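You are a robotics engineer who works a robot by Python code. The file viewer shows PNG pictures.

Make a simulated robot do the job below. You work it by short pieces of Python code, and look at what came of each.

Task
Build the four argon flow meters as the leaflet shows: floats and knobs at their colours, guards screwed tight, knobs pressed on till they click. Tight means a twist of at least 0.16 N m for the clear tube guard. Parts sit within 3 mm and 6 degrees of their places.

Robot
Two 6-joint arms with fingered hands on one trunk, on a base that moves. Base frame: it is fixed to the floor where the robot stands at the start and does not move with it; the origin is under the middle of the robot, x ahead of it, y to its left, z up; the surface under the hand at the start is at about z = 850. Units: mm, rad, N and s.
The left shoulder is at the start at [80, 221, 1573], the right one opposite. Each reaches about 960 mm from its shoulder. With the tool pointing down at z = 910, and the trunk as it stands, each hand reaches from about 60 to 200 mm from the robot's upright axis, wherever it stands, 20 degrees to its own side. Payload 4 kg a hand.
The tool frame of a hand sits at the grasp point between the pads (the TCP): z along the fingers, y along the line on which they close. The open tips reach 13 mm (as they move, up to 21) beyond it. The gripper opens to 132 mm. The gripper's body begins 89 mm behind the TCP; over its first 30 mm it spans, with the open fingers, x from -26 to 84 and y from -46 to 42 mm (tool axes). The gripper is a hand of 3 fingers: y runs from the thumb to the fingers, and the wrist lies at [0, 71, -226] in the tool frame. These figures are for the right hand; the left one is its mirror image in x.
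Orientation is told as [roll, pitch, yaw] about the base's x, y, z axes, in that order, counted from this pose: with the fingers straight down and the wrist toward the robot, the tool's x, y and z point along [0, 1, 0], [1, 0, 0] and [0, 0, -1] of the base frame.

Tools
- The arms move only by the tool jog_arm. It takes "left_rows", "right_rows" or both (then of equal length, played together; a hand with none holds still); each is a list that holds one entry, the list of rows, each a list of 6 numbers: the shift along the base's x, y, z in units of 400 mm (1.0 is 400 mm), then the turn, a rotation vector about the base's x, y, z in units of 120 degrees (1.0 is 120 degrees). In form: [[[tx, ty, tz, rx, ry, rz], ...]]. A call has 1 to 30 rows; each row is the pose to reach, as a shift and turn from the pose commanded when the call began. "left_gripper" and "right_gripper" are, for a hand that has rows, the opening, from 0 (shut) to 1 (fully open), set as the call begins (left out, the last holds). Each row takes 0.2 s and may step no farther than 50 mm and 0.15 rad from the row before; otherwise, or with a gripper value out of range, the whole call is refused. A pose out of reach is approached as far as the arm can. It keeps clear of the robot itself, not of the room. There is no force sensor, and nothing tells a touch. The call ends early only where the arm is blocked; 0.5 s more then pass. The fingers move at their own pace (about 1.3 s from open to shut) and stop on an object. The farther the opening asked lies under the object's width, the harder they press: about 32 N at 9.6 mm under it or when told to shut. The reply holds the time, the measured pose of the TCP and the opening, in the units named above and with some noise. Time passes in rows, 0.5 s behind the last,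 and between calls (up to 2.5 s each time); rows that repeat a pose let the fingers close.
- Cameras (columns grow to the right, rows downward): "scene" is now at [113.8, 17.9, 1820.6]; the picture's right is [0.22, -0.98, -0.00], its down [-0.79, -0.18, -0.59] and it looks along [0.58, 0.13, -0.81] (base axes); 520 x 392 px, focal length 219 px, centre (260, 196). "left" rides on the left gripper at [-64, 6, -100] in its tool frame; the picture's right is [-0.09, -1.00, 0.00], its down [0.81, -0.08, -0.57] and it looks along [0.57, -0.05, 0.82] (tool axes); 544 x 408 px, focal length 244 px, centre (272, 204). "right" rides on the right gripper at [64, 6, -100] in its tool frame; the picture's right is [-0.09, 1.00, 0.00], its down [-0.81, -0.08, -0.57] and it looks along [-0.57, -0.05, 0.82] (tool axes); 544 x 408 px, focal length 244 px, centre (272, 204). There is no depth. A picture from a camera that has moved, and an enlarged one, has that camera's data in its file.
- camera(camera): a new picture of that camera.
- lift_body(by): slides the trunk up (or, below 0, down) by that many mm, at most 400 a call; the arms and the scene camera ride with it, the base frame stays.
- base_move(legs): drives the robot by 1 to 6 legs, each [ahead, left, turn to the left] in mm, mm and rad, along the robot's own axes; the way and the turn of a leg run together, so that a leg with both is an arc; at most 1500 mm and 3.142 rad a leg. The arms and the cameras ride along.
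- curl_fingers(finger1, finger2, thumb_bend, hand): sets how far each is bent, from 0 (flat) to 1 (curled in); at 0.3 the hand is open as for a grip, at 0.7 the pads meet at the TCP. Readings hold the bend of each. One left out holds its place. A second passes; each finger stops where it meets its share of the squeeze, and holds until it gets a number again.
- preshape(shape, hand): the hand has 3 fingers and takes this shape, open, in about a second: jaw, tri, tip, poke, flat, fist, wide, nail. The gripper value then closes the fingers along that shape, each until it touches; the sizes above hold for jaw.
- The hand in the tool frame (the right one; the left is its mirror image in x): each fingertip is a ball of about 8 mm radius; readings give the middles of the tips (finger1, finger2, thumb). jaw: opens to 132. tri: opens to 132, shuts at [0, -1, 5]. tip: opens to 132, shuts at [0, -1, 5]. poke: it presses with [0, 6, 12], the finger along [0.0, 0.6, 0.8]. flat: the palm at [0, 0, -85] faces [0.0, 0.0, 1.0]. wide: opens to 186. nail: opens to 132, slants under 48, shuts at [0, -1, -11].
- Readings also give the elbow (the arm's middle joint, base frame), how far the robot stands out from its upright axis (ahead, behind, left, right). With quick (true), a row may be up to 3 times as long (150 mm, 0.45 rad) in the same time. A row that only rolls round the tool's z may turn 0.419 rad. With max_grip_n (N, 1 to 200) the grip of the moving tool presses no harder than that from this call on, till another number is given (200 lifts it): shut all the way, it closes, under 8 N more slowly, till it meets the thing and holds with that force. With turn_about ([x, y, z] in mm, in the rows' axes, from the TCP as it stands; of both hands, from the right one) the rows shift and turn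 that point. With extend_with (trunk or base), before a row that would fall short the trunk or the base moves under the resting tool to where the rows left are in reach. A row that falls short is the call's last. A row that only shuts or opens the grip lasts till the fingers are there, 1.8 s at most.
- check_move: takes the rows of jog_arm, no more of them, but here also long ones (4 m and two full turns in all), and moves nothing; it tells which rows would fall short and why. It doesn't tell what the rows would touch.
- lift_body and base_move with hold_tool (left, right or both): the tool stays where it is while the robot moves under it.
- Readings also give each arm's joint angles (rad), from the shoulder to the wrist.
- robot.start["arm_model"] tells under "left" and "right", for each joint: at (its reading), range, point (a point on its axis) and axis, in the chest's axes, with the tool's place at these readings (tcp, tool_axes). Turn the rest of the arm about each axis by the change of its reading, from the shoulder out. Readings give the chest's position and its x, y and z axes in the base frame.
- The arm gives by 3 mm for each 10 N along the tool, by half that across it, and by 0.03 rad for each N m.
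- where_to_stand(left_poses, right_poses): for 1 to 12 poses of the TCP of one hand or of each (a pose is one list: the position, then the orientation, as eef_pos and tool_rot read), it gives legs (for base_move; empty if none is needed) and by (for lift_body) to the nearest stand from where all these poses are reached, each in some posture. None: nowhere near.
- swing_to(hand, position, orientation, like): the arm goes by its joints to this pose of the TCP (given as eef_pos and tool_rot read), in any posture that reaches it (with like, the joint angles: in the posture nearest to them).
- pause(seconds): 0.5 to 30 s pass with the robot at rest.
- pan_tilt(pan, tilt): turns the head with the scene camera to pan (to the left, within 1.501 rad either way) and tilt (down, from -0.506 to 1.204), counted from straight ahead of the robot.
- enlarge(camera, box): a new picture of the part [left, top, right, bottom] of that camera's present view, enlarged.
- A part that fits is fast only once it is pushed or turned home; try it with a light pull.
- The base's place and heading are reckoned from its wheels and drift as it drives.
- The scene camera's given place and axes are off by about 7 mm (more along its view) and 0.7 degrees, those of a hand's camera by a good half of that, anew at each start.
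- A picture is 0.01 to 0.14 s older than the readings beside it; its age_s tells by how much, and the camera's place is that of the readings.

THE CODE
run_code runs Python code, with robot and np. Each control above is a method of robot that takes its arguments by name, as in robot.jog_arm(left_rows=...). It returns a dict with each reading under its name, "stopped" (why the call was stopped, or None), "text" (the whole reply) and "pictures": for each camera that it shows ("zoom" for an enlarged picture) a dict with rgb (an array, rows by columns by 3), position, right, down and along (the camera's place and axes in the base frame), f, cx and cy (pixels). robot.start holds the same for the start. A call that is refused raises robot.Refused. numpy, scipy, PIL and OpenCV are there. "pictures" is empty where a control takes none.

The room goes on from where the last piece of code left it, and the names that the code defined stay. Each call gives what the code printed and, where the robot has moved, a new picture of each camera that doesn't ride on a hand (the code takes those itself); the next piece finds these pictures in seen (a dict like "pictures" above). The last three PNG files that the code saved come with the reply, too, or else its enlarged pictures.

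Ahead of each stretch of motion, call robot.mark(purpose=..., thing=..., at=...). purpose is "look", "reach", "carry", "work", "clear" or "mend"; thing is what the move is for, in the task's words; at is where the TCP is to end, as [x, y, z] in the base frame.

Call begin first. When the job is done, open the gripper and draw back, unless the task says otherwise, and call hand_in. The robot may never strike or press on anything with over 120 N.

Request:
begin()

```text
The code runs in /workdir/runs/start0.
time_s: 0.0
left_eef_pos: [728.6, 220.8, 1106.5]
left_tool_rot: [-0.001, -0.498, 0.001]
left_finger_gap: 131.9
left_shape: jaw
left_bend: [0.3, 0.3, 0.3]
left_fingertips: [[-11.9, 73.9, 5.2], [11.4, 74.1, 4.0], [0.7, -75.0, 3.8]]
left_joint angles: [0.0, 0.648, 0.0, 1.166, 0.0, -2.007, 0.0]
left_elbow: [338.6, 221.9, 1298.8]
right_eef_pos: [678.1, -98.3, 1102.9]
right_tool_rot: [-0.002, 0.008, 0.0]
right_finger_gap: 131.9
right_shape: jaw
right_bend: [0.3, 0.3, 0.3]
right_fingertips: [[11.7, 74.1, 4.8], [-12.2, 74.3, 5.0], [-0.3, -75.0, 3.5]]
right_joint angles: [-0.182, 1.222, 0.0, 0.01, 0.124, -1.923, 0.183]
right_elbow: [437.7, -156.3, 1479.9]
trunk travel left (down, up): [-826.0, 14.0]
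robot x, y, heading: [-0.3, 0.5, 0.002]
stands out: [809.0, 290.0, 293.0, 304.0]
chest position: [5.8, 1.4, 1574.2]
chest axes: [[1.0, 0.0, -0.004], [0.0, 1.0, -0.0004], [0.004, 0.0004, 1.0]]
head pan, tilt: [0.222, 0.935]
at 0 s; pictures: scene
```

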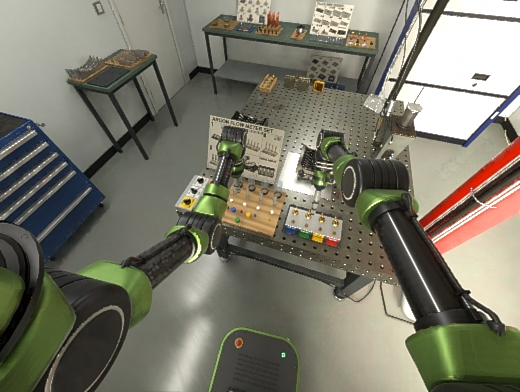

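```python
from PIL import Image
import cv2, json
print(robot.start.keys())
print(robot.start['arm_model'])
def sv(p,n,s=1):
    im=Image.fromarray(np.asarray(p['rgb']).astype(np.uint8))
    if s!=1: im=im.resize((int(im.width*s),int(im.height*s)),Image.LANCZOS)
    im.save(n)
r=robot.enlarge(camera='scene',box=[170,100,360,260]); z0=r['pictures']['zoom']; print(z0['rgb'].shape,{k:v for k,v in z0.items() if k!='rgb'}); sv(z0,'a.png')
L0=robot.camera(camera='left')['pictures']['left']; sv(L0,'b.png',2)
R0=robot.camera(camera='right')['pictures']['right']; sv(R0,'c.png',2)
```

```text
dict_keys(['stopped', 'text', 'time_s', 'left_eef_pos', 'left_tool_rot', 'left_finger_gap', 'left_shape', 'left_bend', 'left_fingertips', 'left_joint angles', 'left_elbow', 'right_eef_pos', 'right_tool_rot', 'right_finger_gap', 'right_shape', 'right_bend', 'right_fingertips', 'right_joint angles', 'right_elbow', 'trunk travel left (down, up)', 'robot x, y, heading', 'stands out', 'chest position', 'chest axes', 'head pan, tilt', 'pictures', 'arm_model'])
{'left': {'at': [0.0, 0.64682, 0.0, 1.16518, 0.0, -2.00713, 0.0], 'range': [[-1.8675, 1.8675], [-1.15192, 2.16421], [0.0, 0.0], [0.03491, 2.56563], [-2.86234, 2.86234], [-2.00713, 2.00713], [-3.00197, 3.00197]], 'point': [[73.3, 220.2, 104.1], [73.7, 220.2, 0.5], [141.8, 220.3, -89.0], [331.1, 220.3, -274.8], [446.4, 220.3, -285.1], [672.1, 220.3, -228.6], [658.7, 220.3, -297.4]], 'axis': [[-0.004, -0.0004, 1.0], [0.0, -1.0, -0.0004], [0.0, 0.0, 0.0], [0.0, -1.0, -0.0004], [-0.9701, 0.0001, -0.2427], [0.0, -1.0, -0.0004], [0.1901, -0.0004, 0.9818]], 'slides': [False, False, False, False, False, False, False], 'tcp': [719.8, 220.4, -460.2], 'tool_axes': [[0.0, 1.0, 0.0004], [0.8743, -0.0002, 0.4855], [0.4855, 0.0004, -0.8743]]}, 'right': {'at':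 [-0.18204, 1.22225, 0.0, 0.0103, 0.12374, -1.92265, 0.18309], 'range': [[-1.8675, 1.8675], [-1.15192, 2.16421], [0.0, 0.0], [0.03491, 2.56563], [-2.86234, 2.86234], [-2.00713, 2.00713], [-3.00197, 3.00197]], 'point': [[73.3, -221.5, 104.0], [73.7, -221.4, 0.4], [177.8, -202.3, -37.6], [433.4, -155.2, -90.6], [522.9, -138.8, -162.3], [738.9, -99.0, -238.6], [694.0, -99.1, -292.3]], 'axis': [[0.004, 0.0004, -1.0], [0.1811, -0.9835, 0.0004], [0.0, 0.0, 0.0], [0.1811, -0.9835, 0.0004], [0.9291, 0.171, -0.3279], [0.1399, -0.9833, -0.1162], [-0.6416, -0.0007, -0.767]], 'slides': [False, False, False, False, False, False, False], 'tcp': [668.6, -99.2, -464.3], 'tool_axes': [[-0.0004, 1.0, -0.0006], [1.0, 0.0004, 0.0015], [0.0015, -0.0006, -1.0]]}}
(392, 520, 3) {'position': array([ 113.8,   17.9, 1820.6]), 'right': array([ 2.197e-01, -9.756e-01, -5.000e-04]), 'down': array([-0.7875, -0.1771, -0.5903]), 'along': array([ 0.5758,  0.1301, -0.8072]), 'f': 537.4, 'cx': 247.8, 'cy': 235.2, 'age_s': 0.024}
at 0 s; pictures: a.png, b.png, c.png
```

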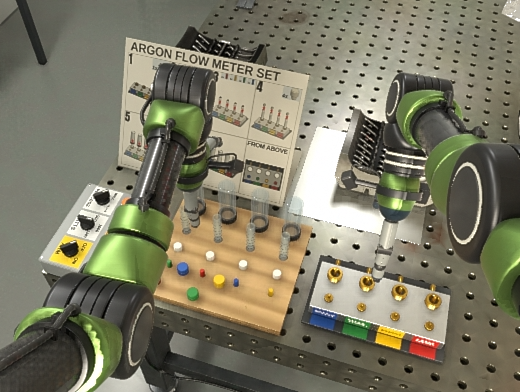

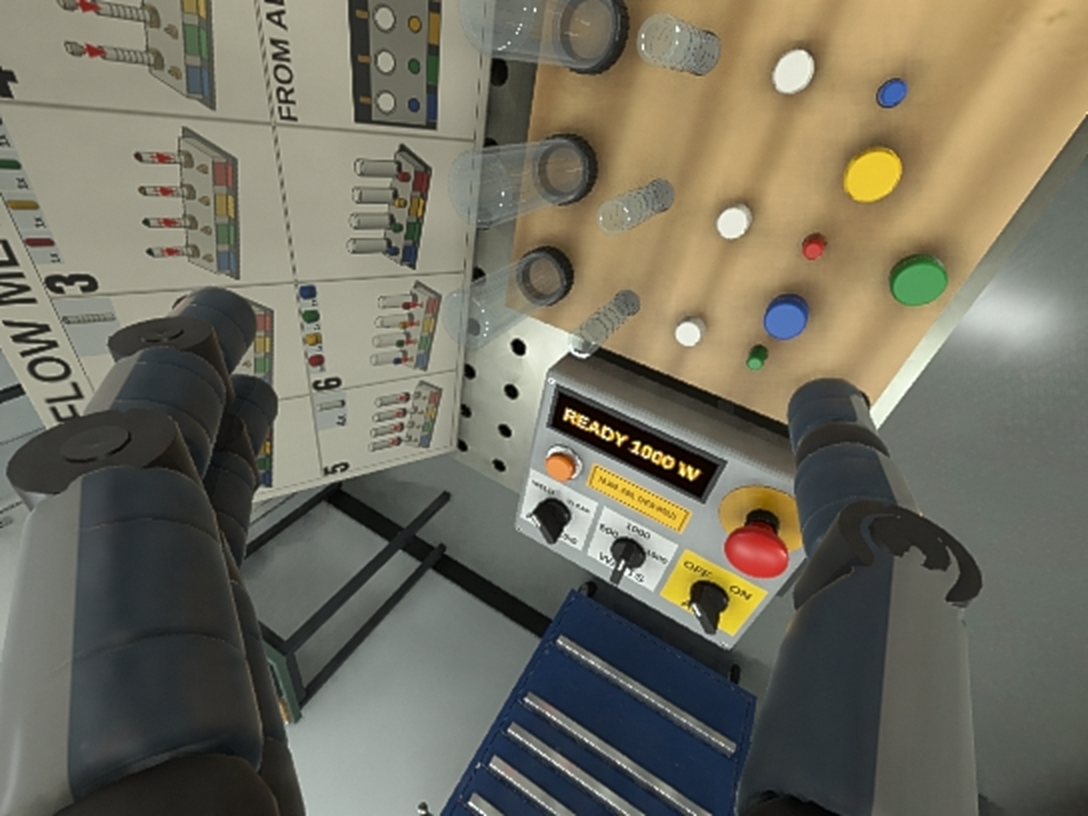

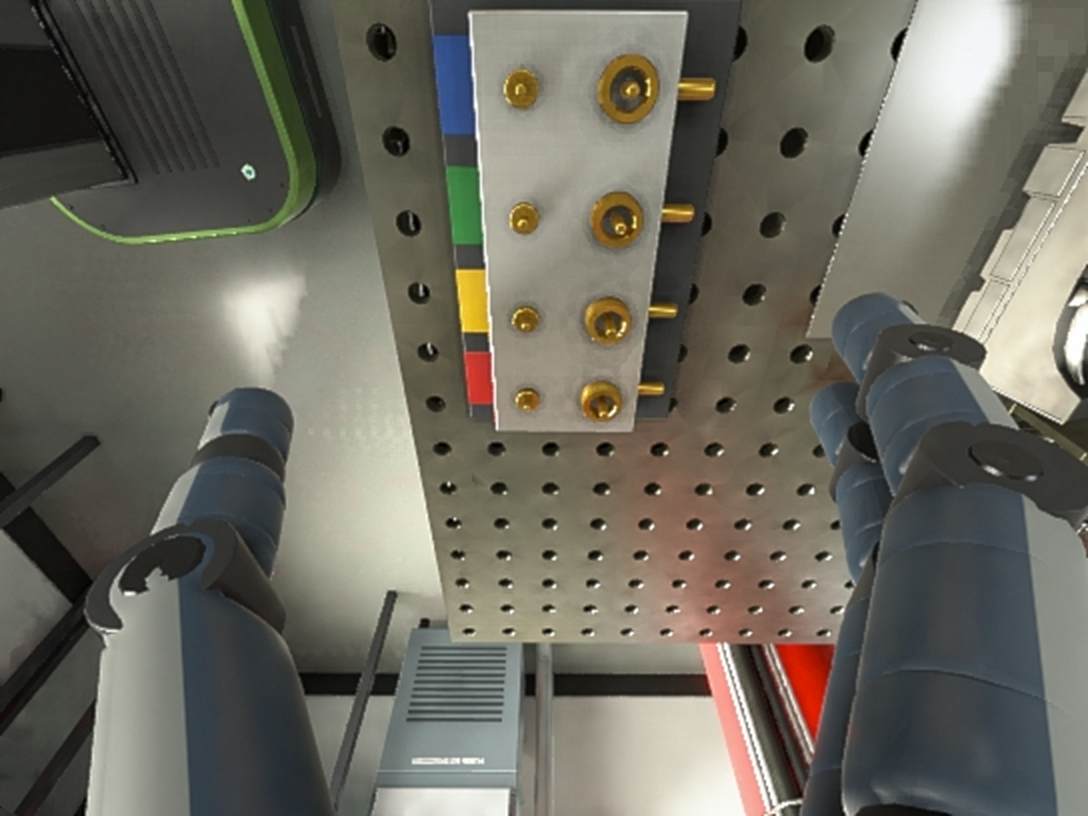

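```python
def zoom(cam,box,n,s=2,rot=0):
    z=robot.enlarge(camera=cam,box=box)['pictures']['zoom']
    im=Image.fromarray(np.asarray(z['rgb']).astype(np.uint8))
    im=im.resize((int(im.width*s),int(im.height*s)),Image.LANCZOS)
    if rot: im=im.rotate(rot,expand=True)
    im.save(n); return z
z=zoom('left',[0,0,140,200],'a.png',2,-90); print(z['rgb'].shape,z['f'])
z=zoom('left',[120,120,250,250],'b.png',2,-90)
z=zoom('scene',[205,110,295,190],'c.png',2)
```

```text
(408, 544, 3) 498.9
at 0 s; pictures: a.png, b.png, c.png
```

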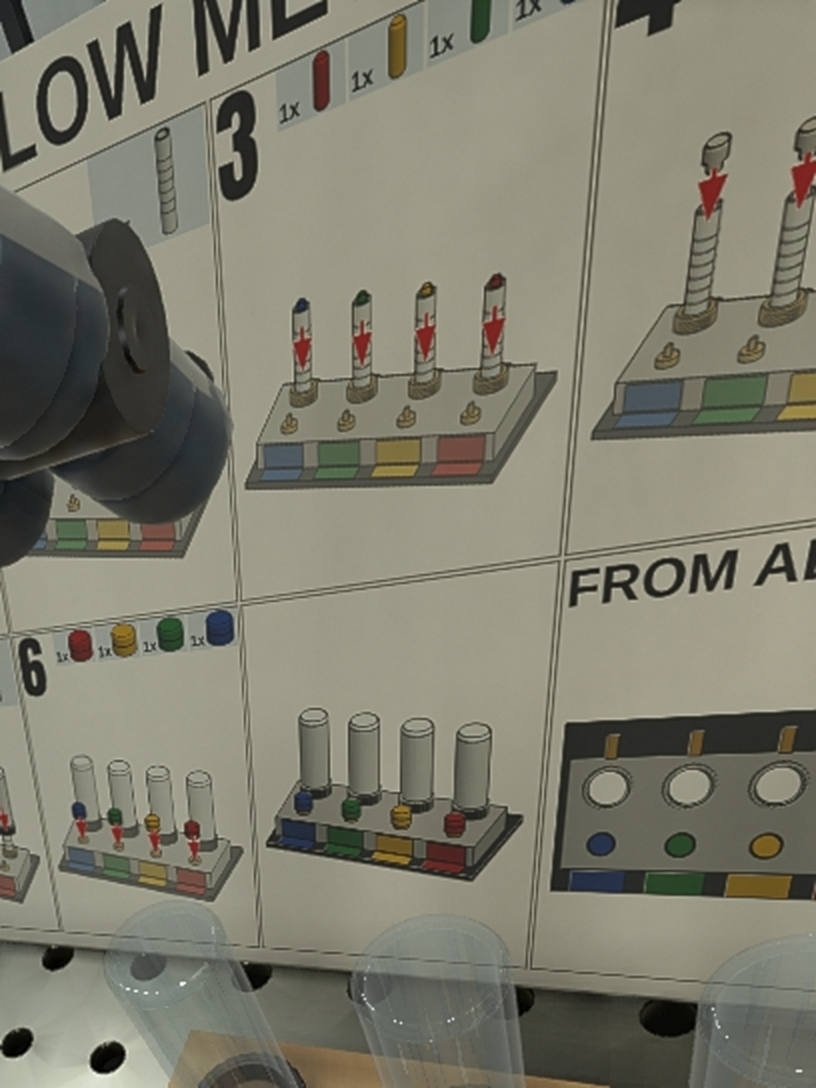

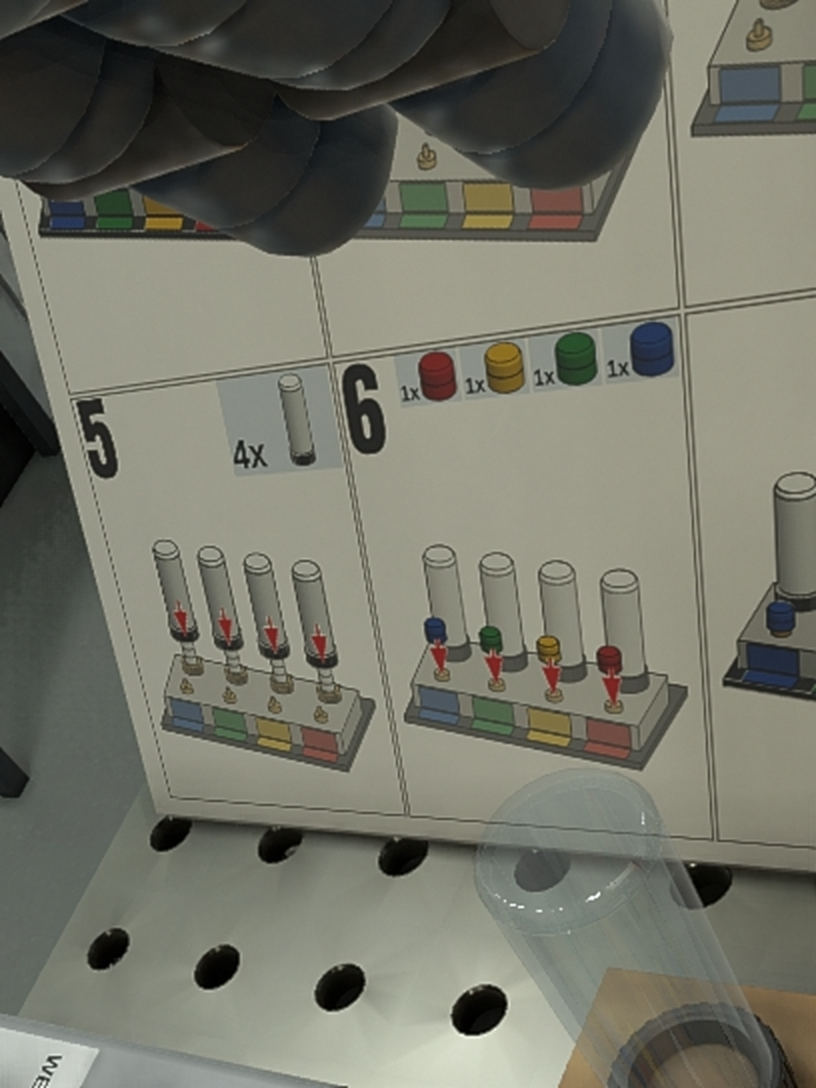

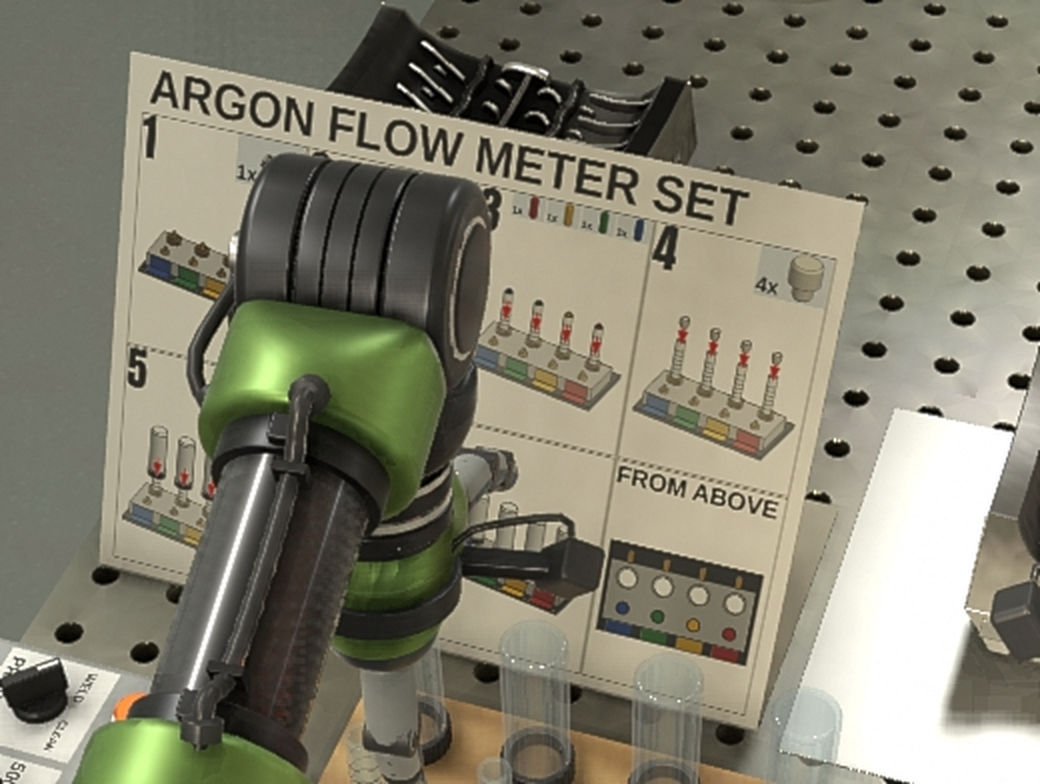

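```python
zs1=zoom('scene',[220,170,290,240],'a.png',2.5); print(zs1['f'])
zs2=zoom('scene',[280,195,350,250],'b.png',2.5); print(zs2['f'])
zl1=zoom('left',[210,0,480,200],'c.png',2.5); print(zl1['f'])
```

```text
1228.4
1563.4
492.7
at 0 s; pictures: a.png, b.png, c.png
```

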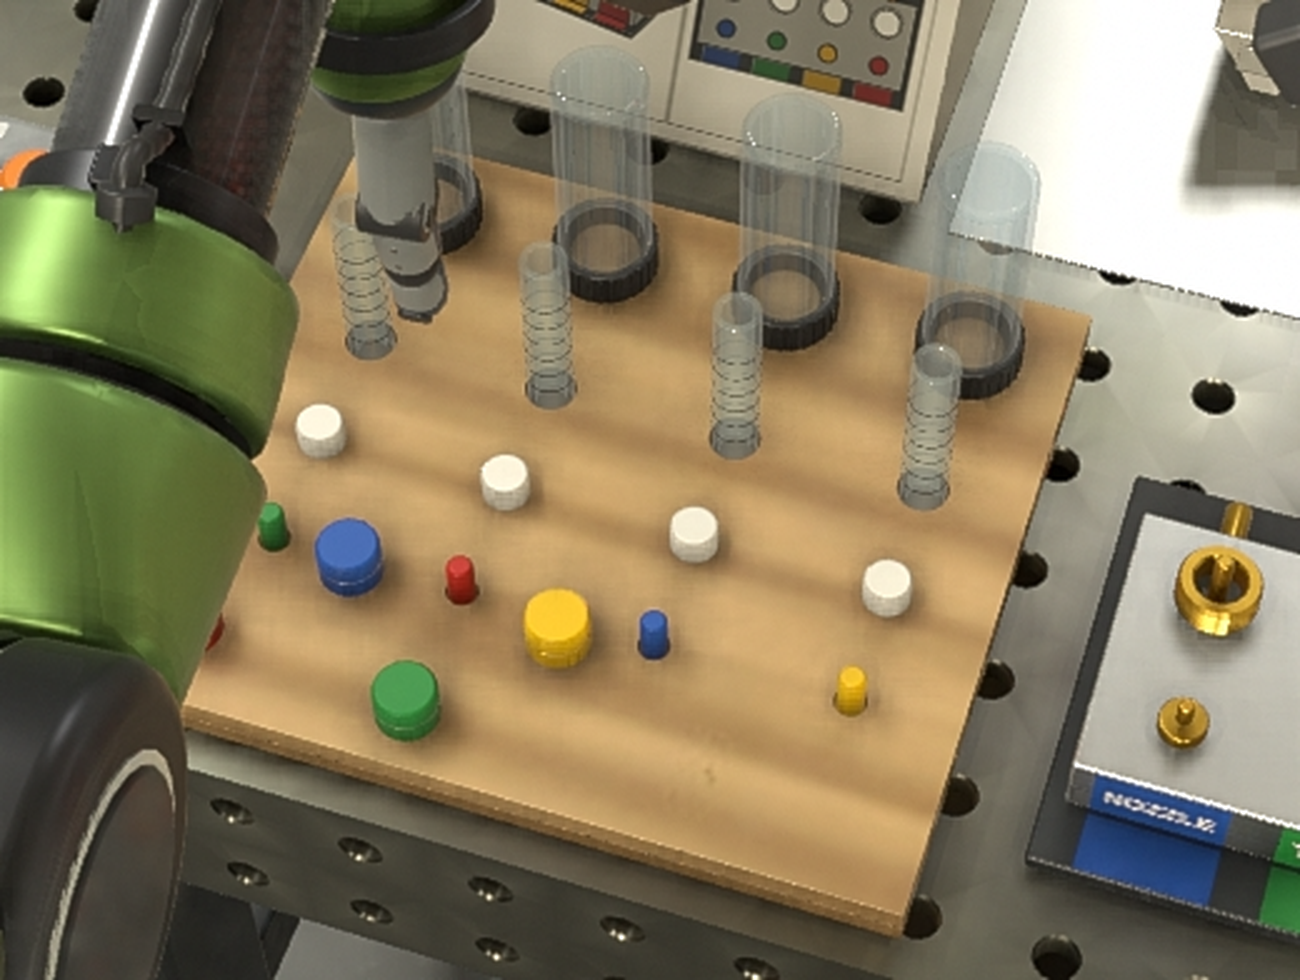

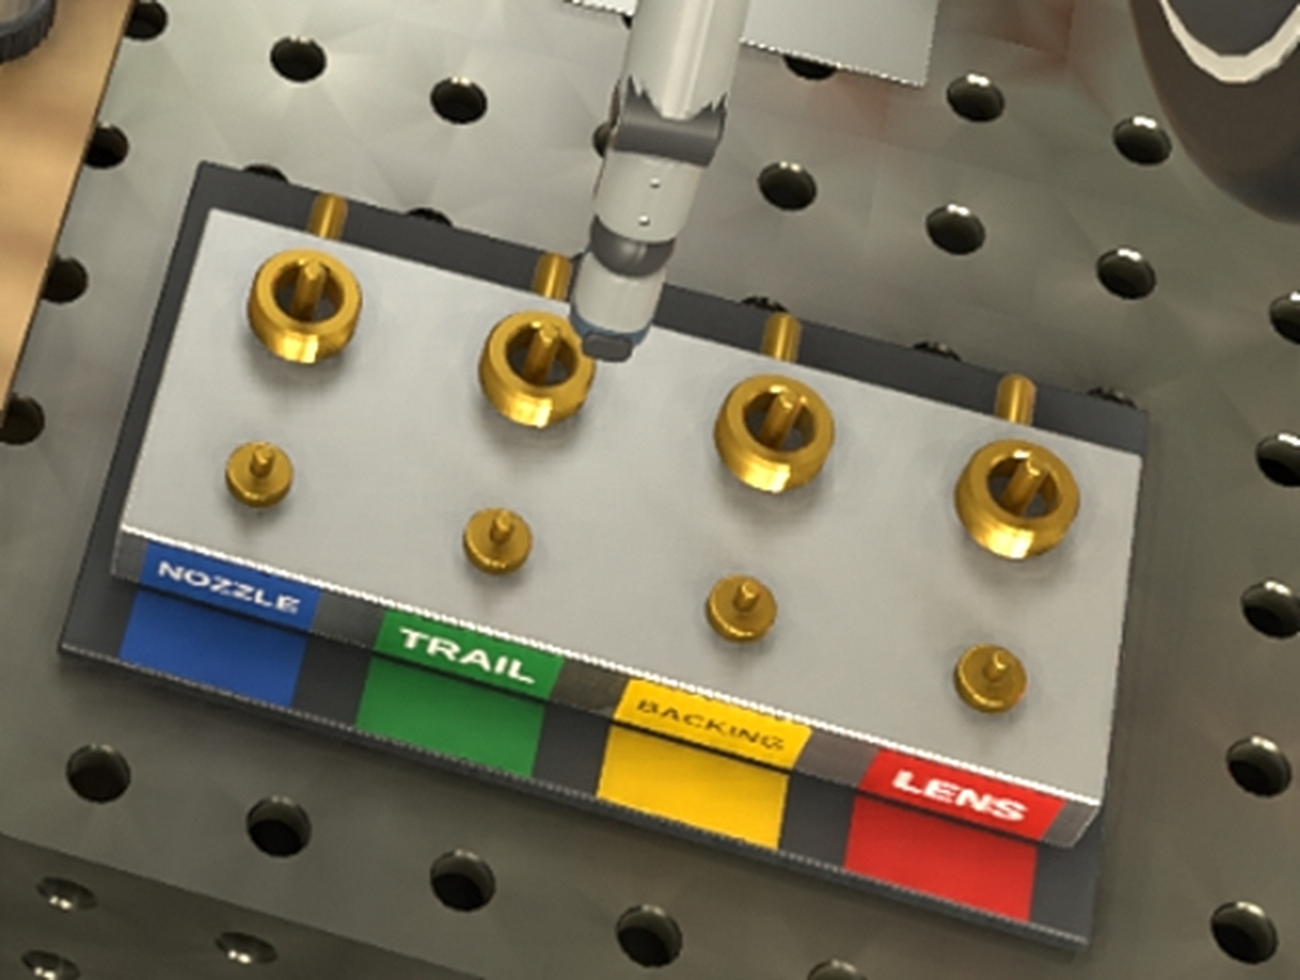

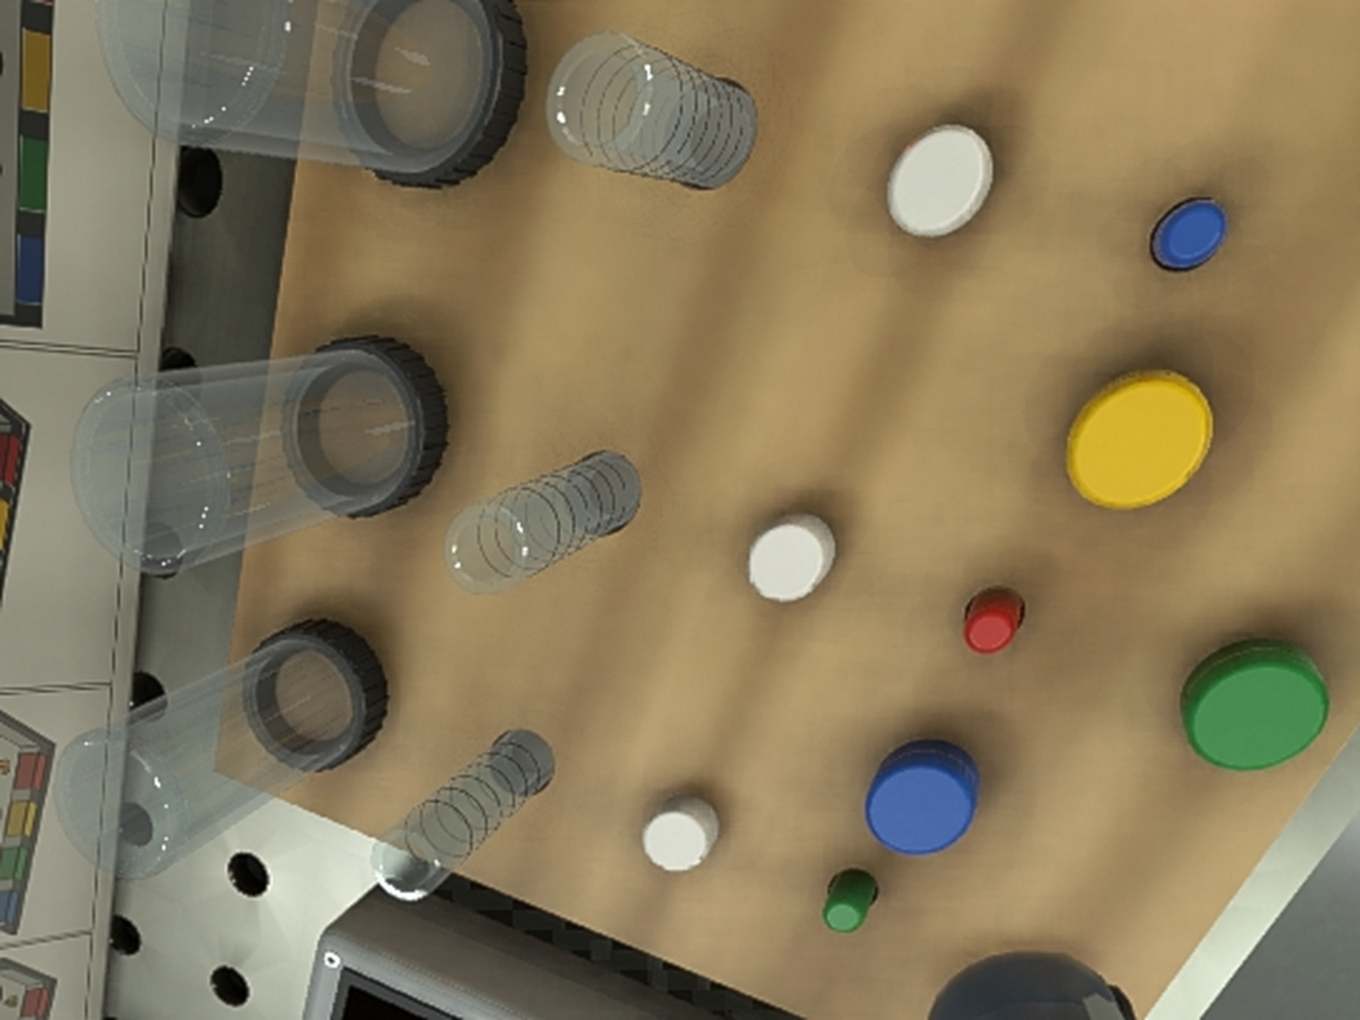

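```python
np.set_printoptions(precision=1,suppress=True,linewidth=160)
def ray(p,u,v,s=1):
    u=u/s; v=v/s
    d=np.array(p['along'])+np.array(p['right'])*(u-p['cx'])/p['f']+np.array(p['down'])*(v-p['cy'])/p['f']
    return np.array(p['position'],float),d/np.linalg.norm(d)
def atz(p,u,v,z,s=1):
    o,d=ray(p,u,v,s); return o+d*(z-o[2])/d[2]
def proj(p,X,s=1):
    X=np.asarray(X,float)-np.array(p['position']); w=X@np.array(p['along'])
    return np.stack([p['cx']+p['f']*(X@np.array(p['right']))/w,p['cy']+p['f']*(X@np.array(p['down']))/w],-1)*s
def tri(*rs):
    A=np.zeros((3,3));b=np.zeros(3)
    for o,d in rs:
        M=np.eye(3)-np.outer(d,d);A+=M;b+=M@o
    X=np.linalg.solve(A,b)
    return X,[round(float(np.linalg.norm(np.cross(X-o,d))),1) for o,d in rs]
for n,a,b in [('stop3',(694,527),(940,180)),('stop2',(505,474),(789,560)),('stop1',(320,424),(676,838)),('fblue',(654,620),(1192,232)),('fred',(460,565),(989,630)),('fgreen',(271,513),(845,912)),('kyel',(557,616),(1139,440)),('kblue',(348,545),(920,805)),('kgreen',(405,688),(1254,712)),('tube3',(738,312),(602,102)),('tube2',(543,261),(487,548)),('tube3b',(735,440),(712,133)),('tube2b',(551,389),(603,493)),('tube1b',(371,340),(521,765)),('g2top',(600,80),(150,475)),('g2ring',(604,238),(355,432))]:
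    print(n,*tri(ray(zs1,*a,2.5),ray(zl1,*b,2.5)))
zr1=zoom('right',[210,0,380,128],'a.png',2.5); print(zr1['f'])
zr2=zoom('right',[220,110,360,220],'b.png',2.5); print(zr2['f'])
print({k:v for k,v in R0.items() if k!='rgb'})
print({k:v for k,v in L0.items() if k!='rgb'})
```

```text
stop3 [716.6 155.5 875.5] [8.3, 8.3]
stop2 [726.9 231.8 865.6] [7.3, 7.3]
stop1 [737.4 311.2 856.5] [5.4, 5.4]
fblue [670.7 159.7 880.6] [8.2, 8.2]
fred [679.1 235.7 873.8] [7.1, 7.1]
fgreen [687.1 313.  868.3] [5.7, 5.7]
kyel [665.4 194.4 877. ] [8.0, 8.0]
kblue [679.4 279.7 870.1] [6.5, 6.5]
kgreen [624.2 240.4 875.2] [7.2, 7.2]
tube3 [763.4 150.6 949.7] [7.7, 7.7]
tube2 [783.9 229.8 924.1] [6.8, 6.8]
tube3b [765.1 150.9 866.4] [8.4, 8.4]
tube2b [779.7 228.2 850.3] [7.5, 7.5]
tube1b [792.3 309.4 839.3] [4.9, 4.9]
g2top [875.4 230.7 923.5] [7.0, 7.0]
g2ring [846.8 222.9 864.7] [7.7, 7.7]
779.5
907.0
{'position': array([ 682.9,  -34.3, 1203.2]), 'right': array([ 1. , -0.1, -0. ]), 'down': array([-0.1, -0.8,  0.6]), 'along': array([-0.1, -0.6, -0.8]), 'f': 244.5, 'cx': 272.0, 'cy': 204.0, 'age_s': 0.027}
{'position': array([ 686.3,  156.7, 1196.7]), 'right': array([-0.9, -0.1, -0.5]), 'down': array([-0.3,  0.8,  0.5]), 'along': array([ 0.3,  0.6, -0.7]), 'f': 244.5, 'cx': 272.0, 'cy': 204.0, 'age_s': 0.039}
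at 0 s; pictures: a.png, b.png
```

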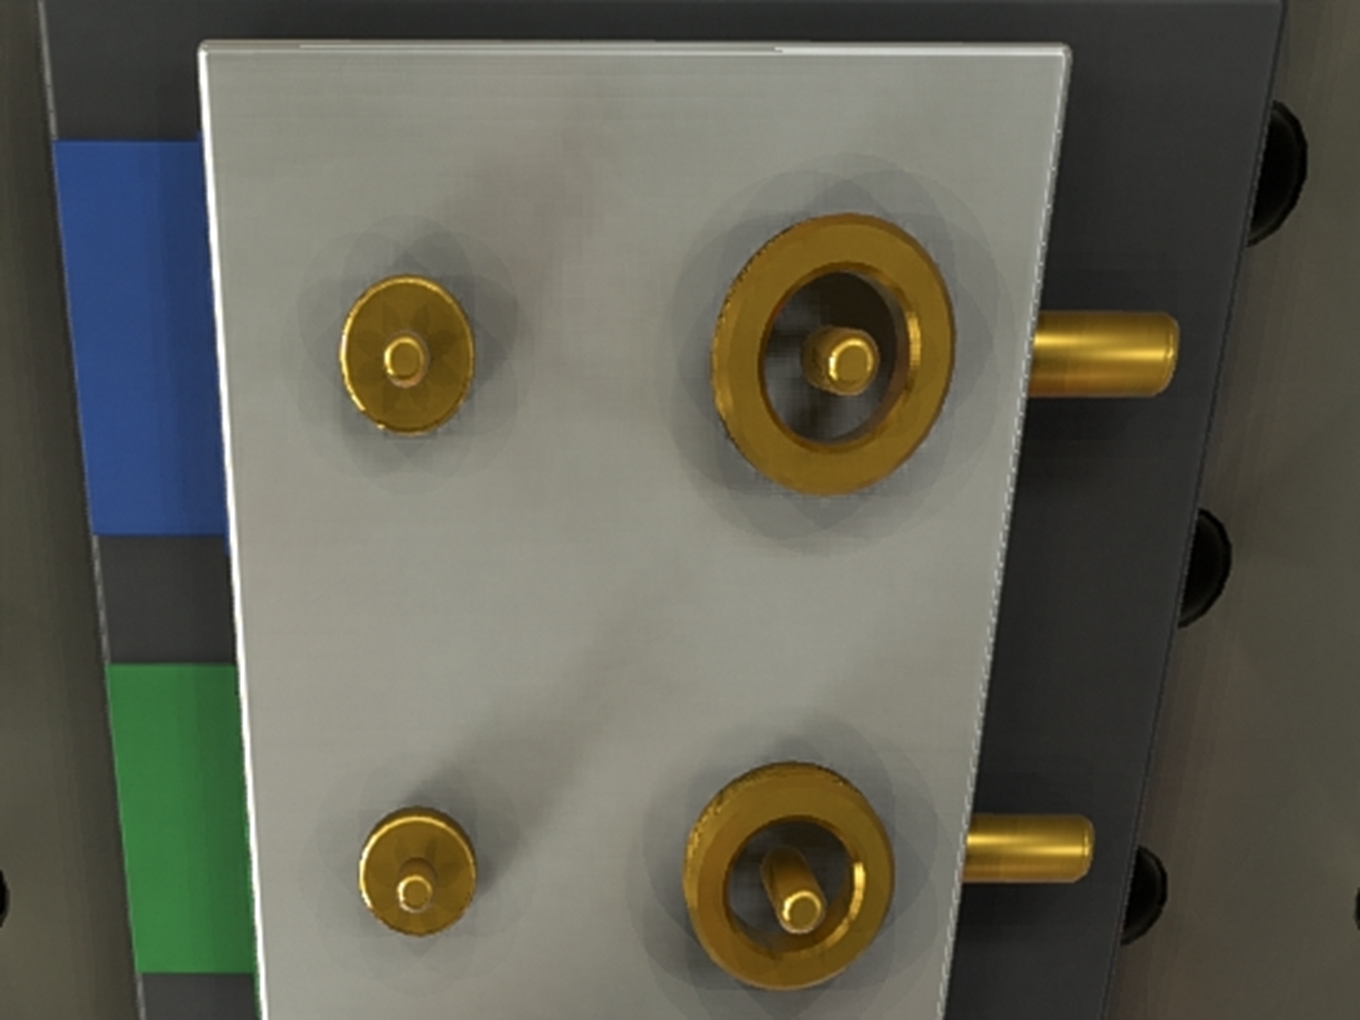

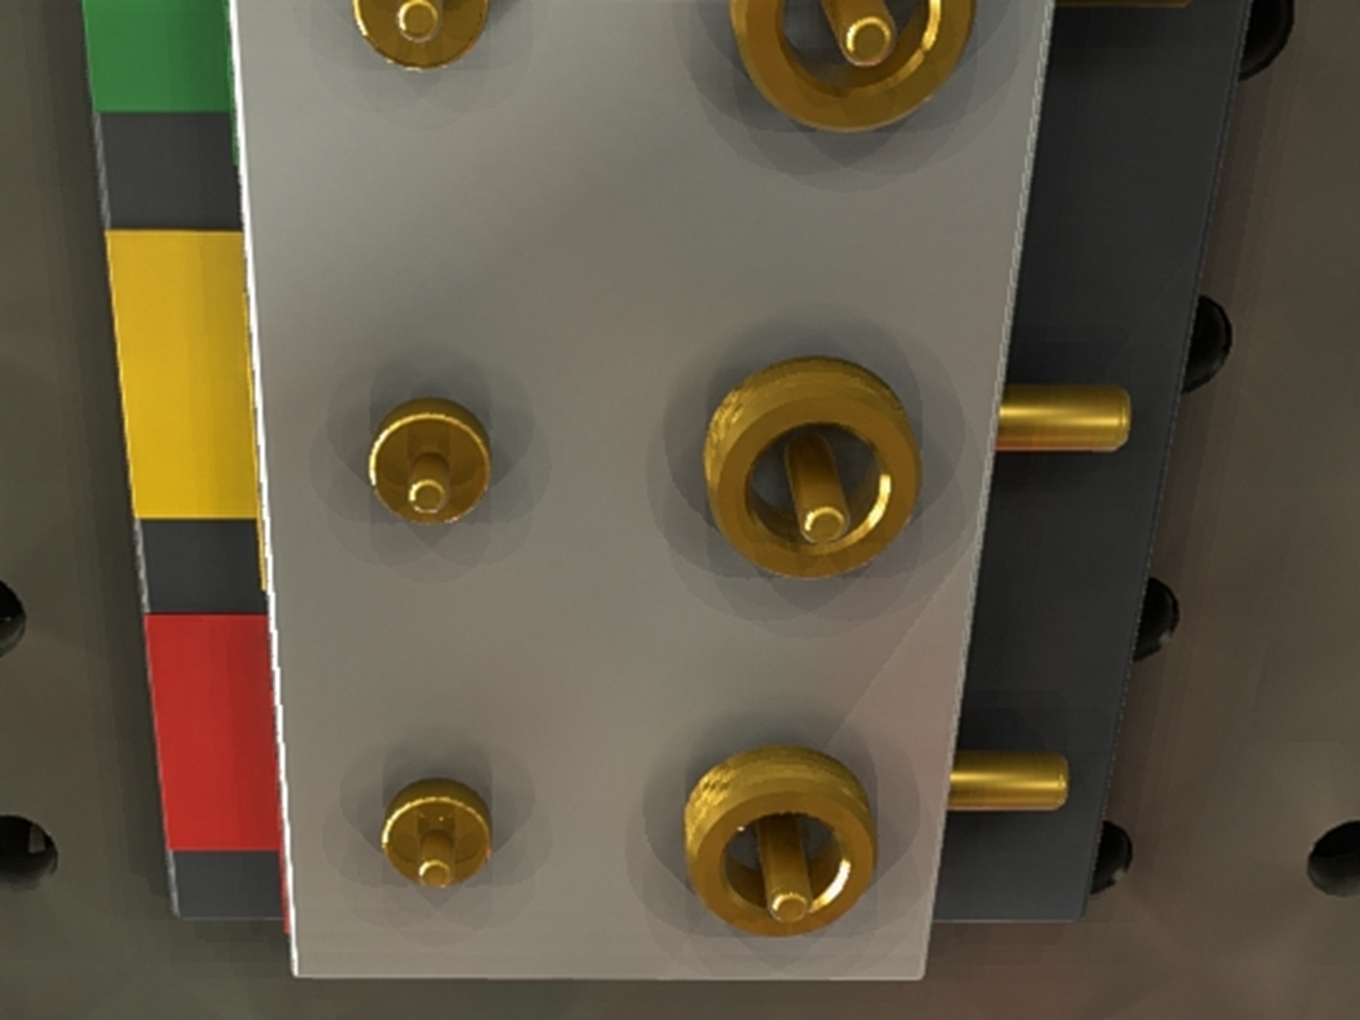

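```python
def mosaic(cam,box,k):
    # assemble a k-times enlarged picture of box from tiles
    W,H=(520,392) if cam=='scene' else (544,408)
    full=robot.camera(camera=cam)['pictures'][cam]
    x0,y0,x1,y1=box; tw,th=W/k,H/k
    out=np.zeros((int((y1-y0)*k),int((x1-x0)*k),3),np.uint8)
    P=dict(full); P['f']=full['f']*k; P['cx']=(full['cx']-x0)*k; P['cy']=(full['cy']-y0)*k
    nx=int(np.ceil((x1-x0)/(tw-2))); ny=int(np.ceil((y1-y0)/(th-2)))
    ps=[]
    for i in range(nx):
        for j in range(ny):
            l=min(x0+i*(tw-2),W-tw); t=min(y0+j*(th-2),H-th)
            z=robot.enlarge(camera=cam,box=[l,t,l+tw,t+th])['pictures']['zoom']
            s=P['f']/z['f']
            # continuous coords u -> pixel index u-0.5
            M=np.array([[s,0,P['cx']-0.5-s*(z['cx']-0.5)],[0,s,P['cy']-0.5-s*(z['cy']-0.5)]])
            w=cv2.warpAffine(np.asarray(z['rgb']).astype(np.uint8),M,(out.shape[1],out.shape[0]),flags=cv2.INTER_LINEAR)
            m=cv2.warpAffine(np.full(z['rgb'].shape[:2],255,np.uint8),M,(out.shape[1],out.shape[0]))==255
            out[m]=w[m]; ps.append(z)
    P['rgb']=out; P['cam']=cam
    return P,ps
import time
t=time.time()
S0,ps=mosaic('scene',[170,90,425,285],4); print(time.time()-t)
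for z in ps: print(z['f'],z['cx'],z['cy'],z['position'],np.round(z['along'],4).tolist())
sv(S0,'a.png',1.3)
R0m,ps=mosaic('right',[150,0,480,330],3); sv(R0m,'b.png')
for z in ps: print(z['f'],z['cx'],z['cy'],z['position'],np.round(z['along'],4).tolist())
L0m,ps=mosaic('left',[180,0,544,300],3); sv(L0m,'c.png')
```

```text
5.1598451137542725
877.4 360.0 424.0 [ 113.8   17.9 1820.6] [0.5758, 0.1301, -0.8072]
877.4 360.0 40.0 [ 113.8   17.9 1820.6] [0.5758, 0.1301, -0.8072]
877.4 360.0 -344.0 [ 113.8   17.9 1820.6] [0.5758, 0.1301, -0.8072]
877.4 -152.0 424.0 [ 113.8   17.9 1820.6] [0.5758, 0.1301, -0.8072]
877.4 -152.0 40.0 [ 113.8   17.9 1820.6] [0.5758, 0.1301, -0.8072]
877.4 -152.0 -344.0 [ 113.8   17.9 1820.6] [0.5758, 0.1301, -0.8072]
733.6 366.0 612.0 [ 682.9  -34.3 1203.2] [-0.0593, -0.5744, -0.8164]
733.6 366.0 210.0 [ 682.9  -34.3 1203.2] [-0.0593, -0.5744, -0.8164]
733.6 366.0 -192.0 [ 682.9  -34.3 1203.2] [-0.0593, -0.5744, -0.8164]
733.3 -171.8 611.8 [ 682.9  -34.3 1203.2] [-0.0593, -0.5744, -0.8164]
733.3 -171.8 210.0 [ 682.9  -34.3 1203.2] [-0.0593, -0.5744, -0.8164]
733.3 -171.8 -191.9 [ 682.9  -34.3 1203.2] [-0.0593, -0.5744, -0.8164]
at 0 s; pictures: a.png, b.png, c.png
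```

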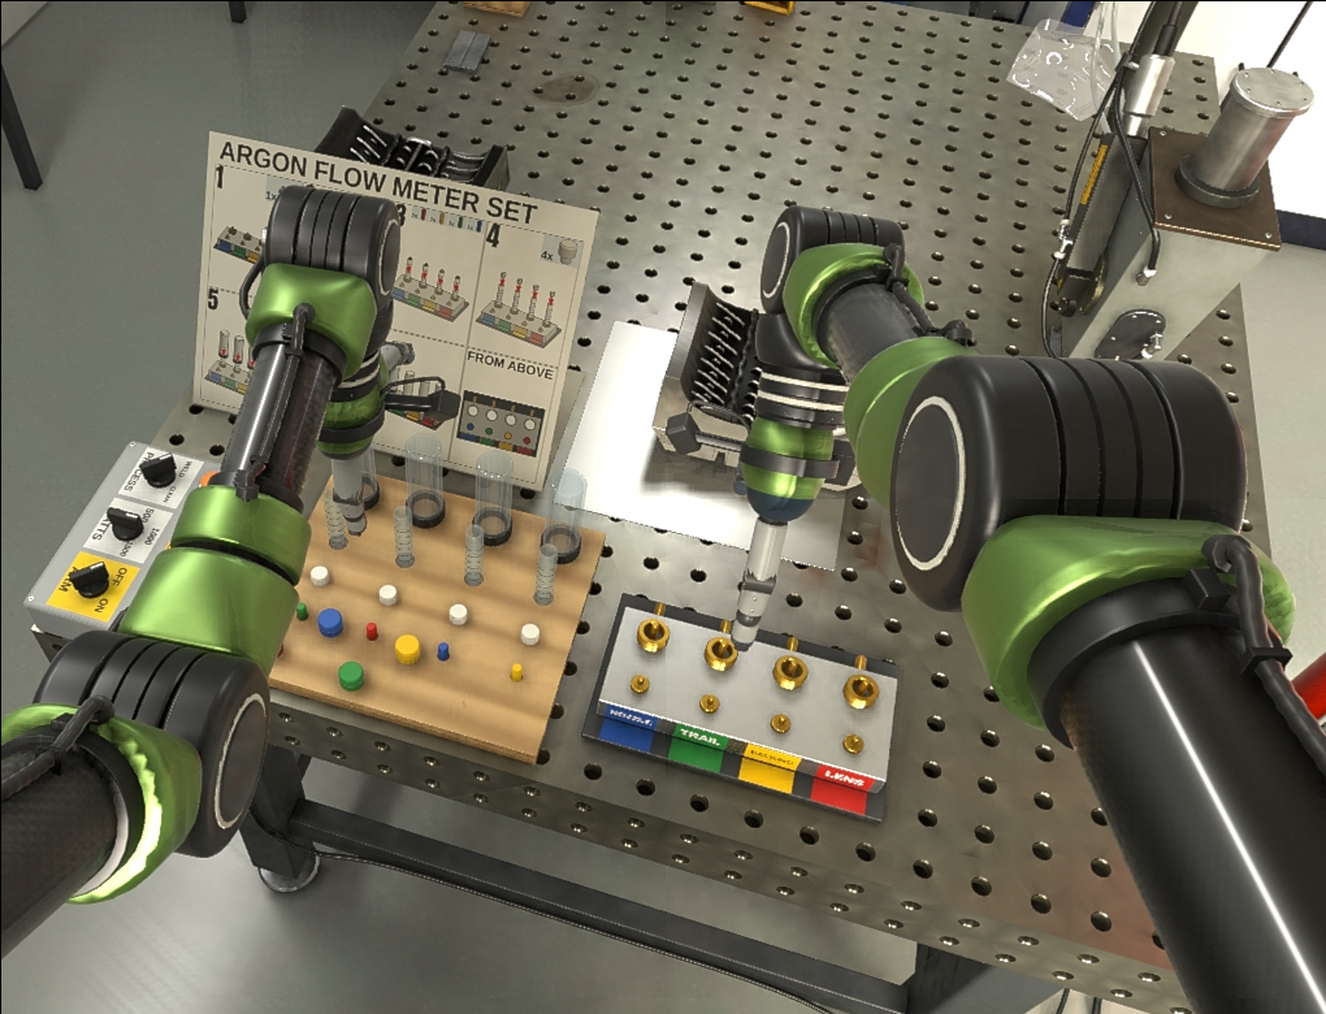

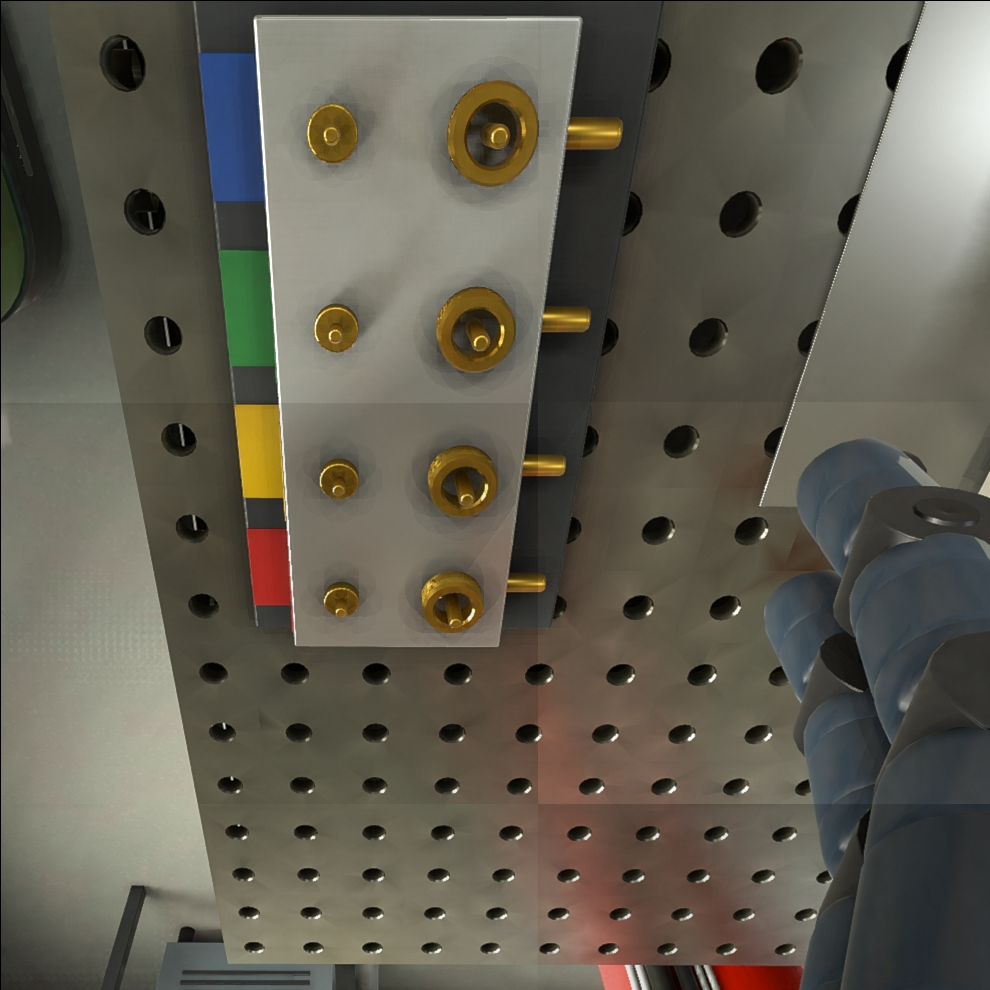

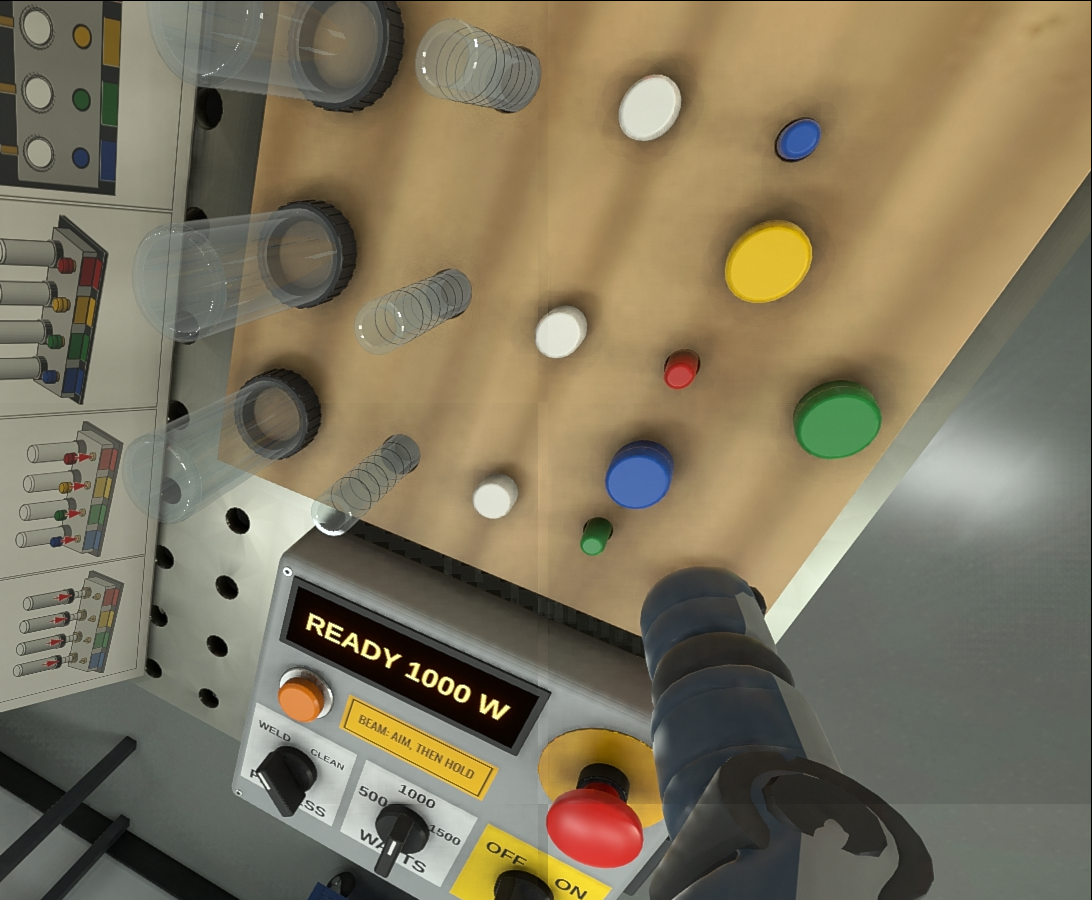

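```python
from scipy.spatial.transform import Rotation as Rot
from scipy.optimize import least_squares
from scipy import ndimage as ndi
def rect(p,z,xr,yr,res=1.0):
    # top view: rows = -x, cols = -y
    xs=np.arange(xr[1],xr[0],-res); ys=np.arange(yr[1],yr[0],-res)
    X=np.stack(np.meshgrid(xs,ys,indexing='ij')+[np.full((len(xs),len(ys)),z)] if isinstance(np.meshgrid(xs,ys),list) else list(np.meshgrid(xs,ys,indexing='ij'))+[np.full((len(xs),len(ys)),z)],-1)
    uv=proj(p,X).astype(np.float32)-0.5
    w=(X-np.array(p['position']))@np.array(p['along']); uv[w<=0]=-100
    return cv2.remap(np.asarray(p['rgb']).astype(np.uint8),uv[...,0],uv[...,1],cv2.INTER_LINEAR)
a=rect(S0,850,(550,1400),(-600,550)); Image.fromarray(a).save('a.png')
a=rect(R0m,850,(550,1050),(-650,50),0.6); Image.fromarray(a).save('b.png')
a=rect(L0m,850,(550,1050),(100,650),0.6); Image.fromarray(a).save('c.png')
```

```text
at 0 s; pictures: a.png, b.png, c.png
```

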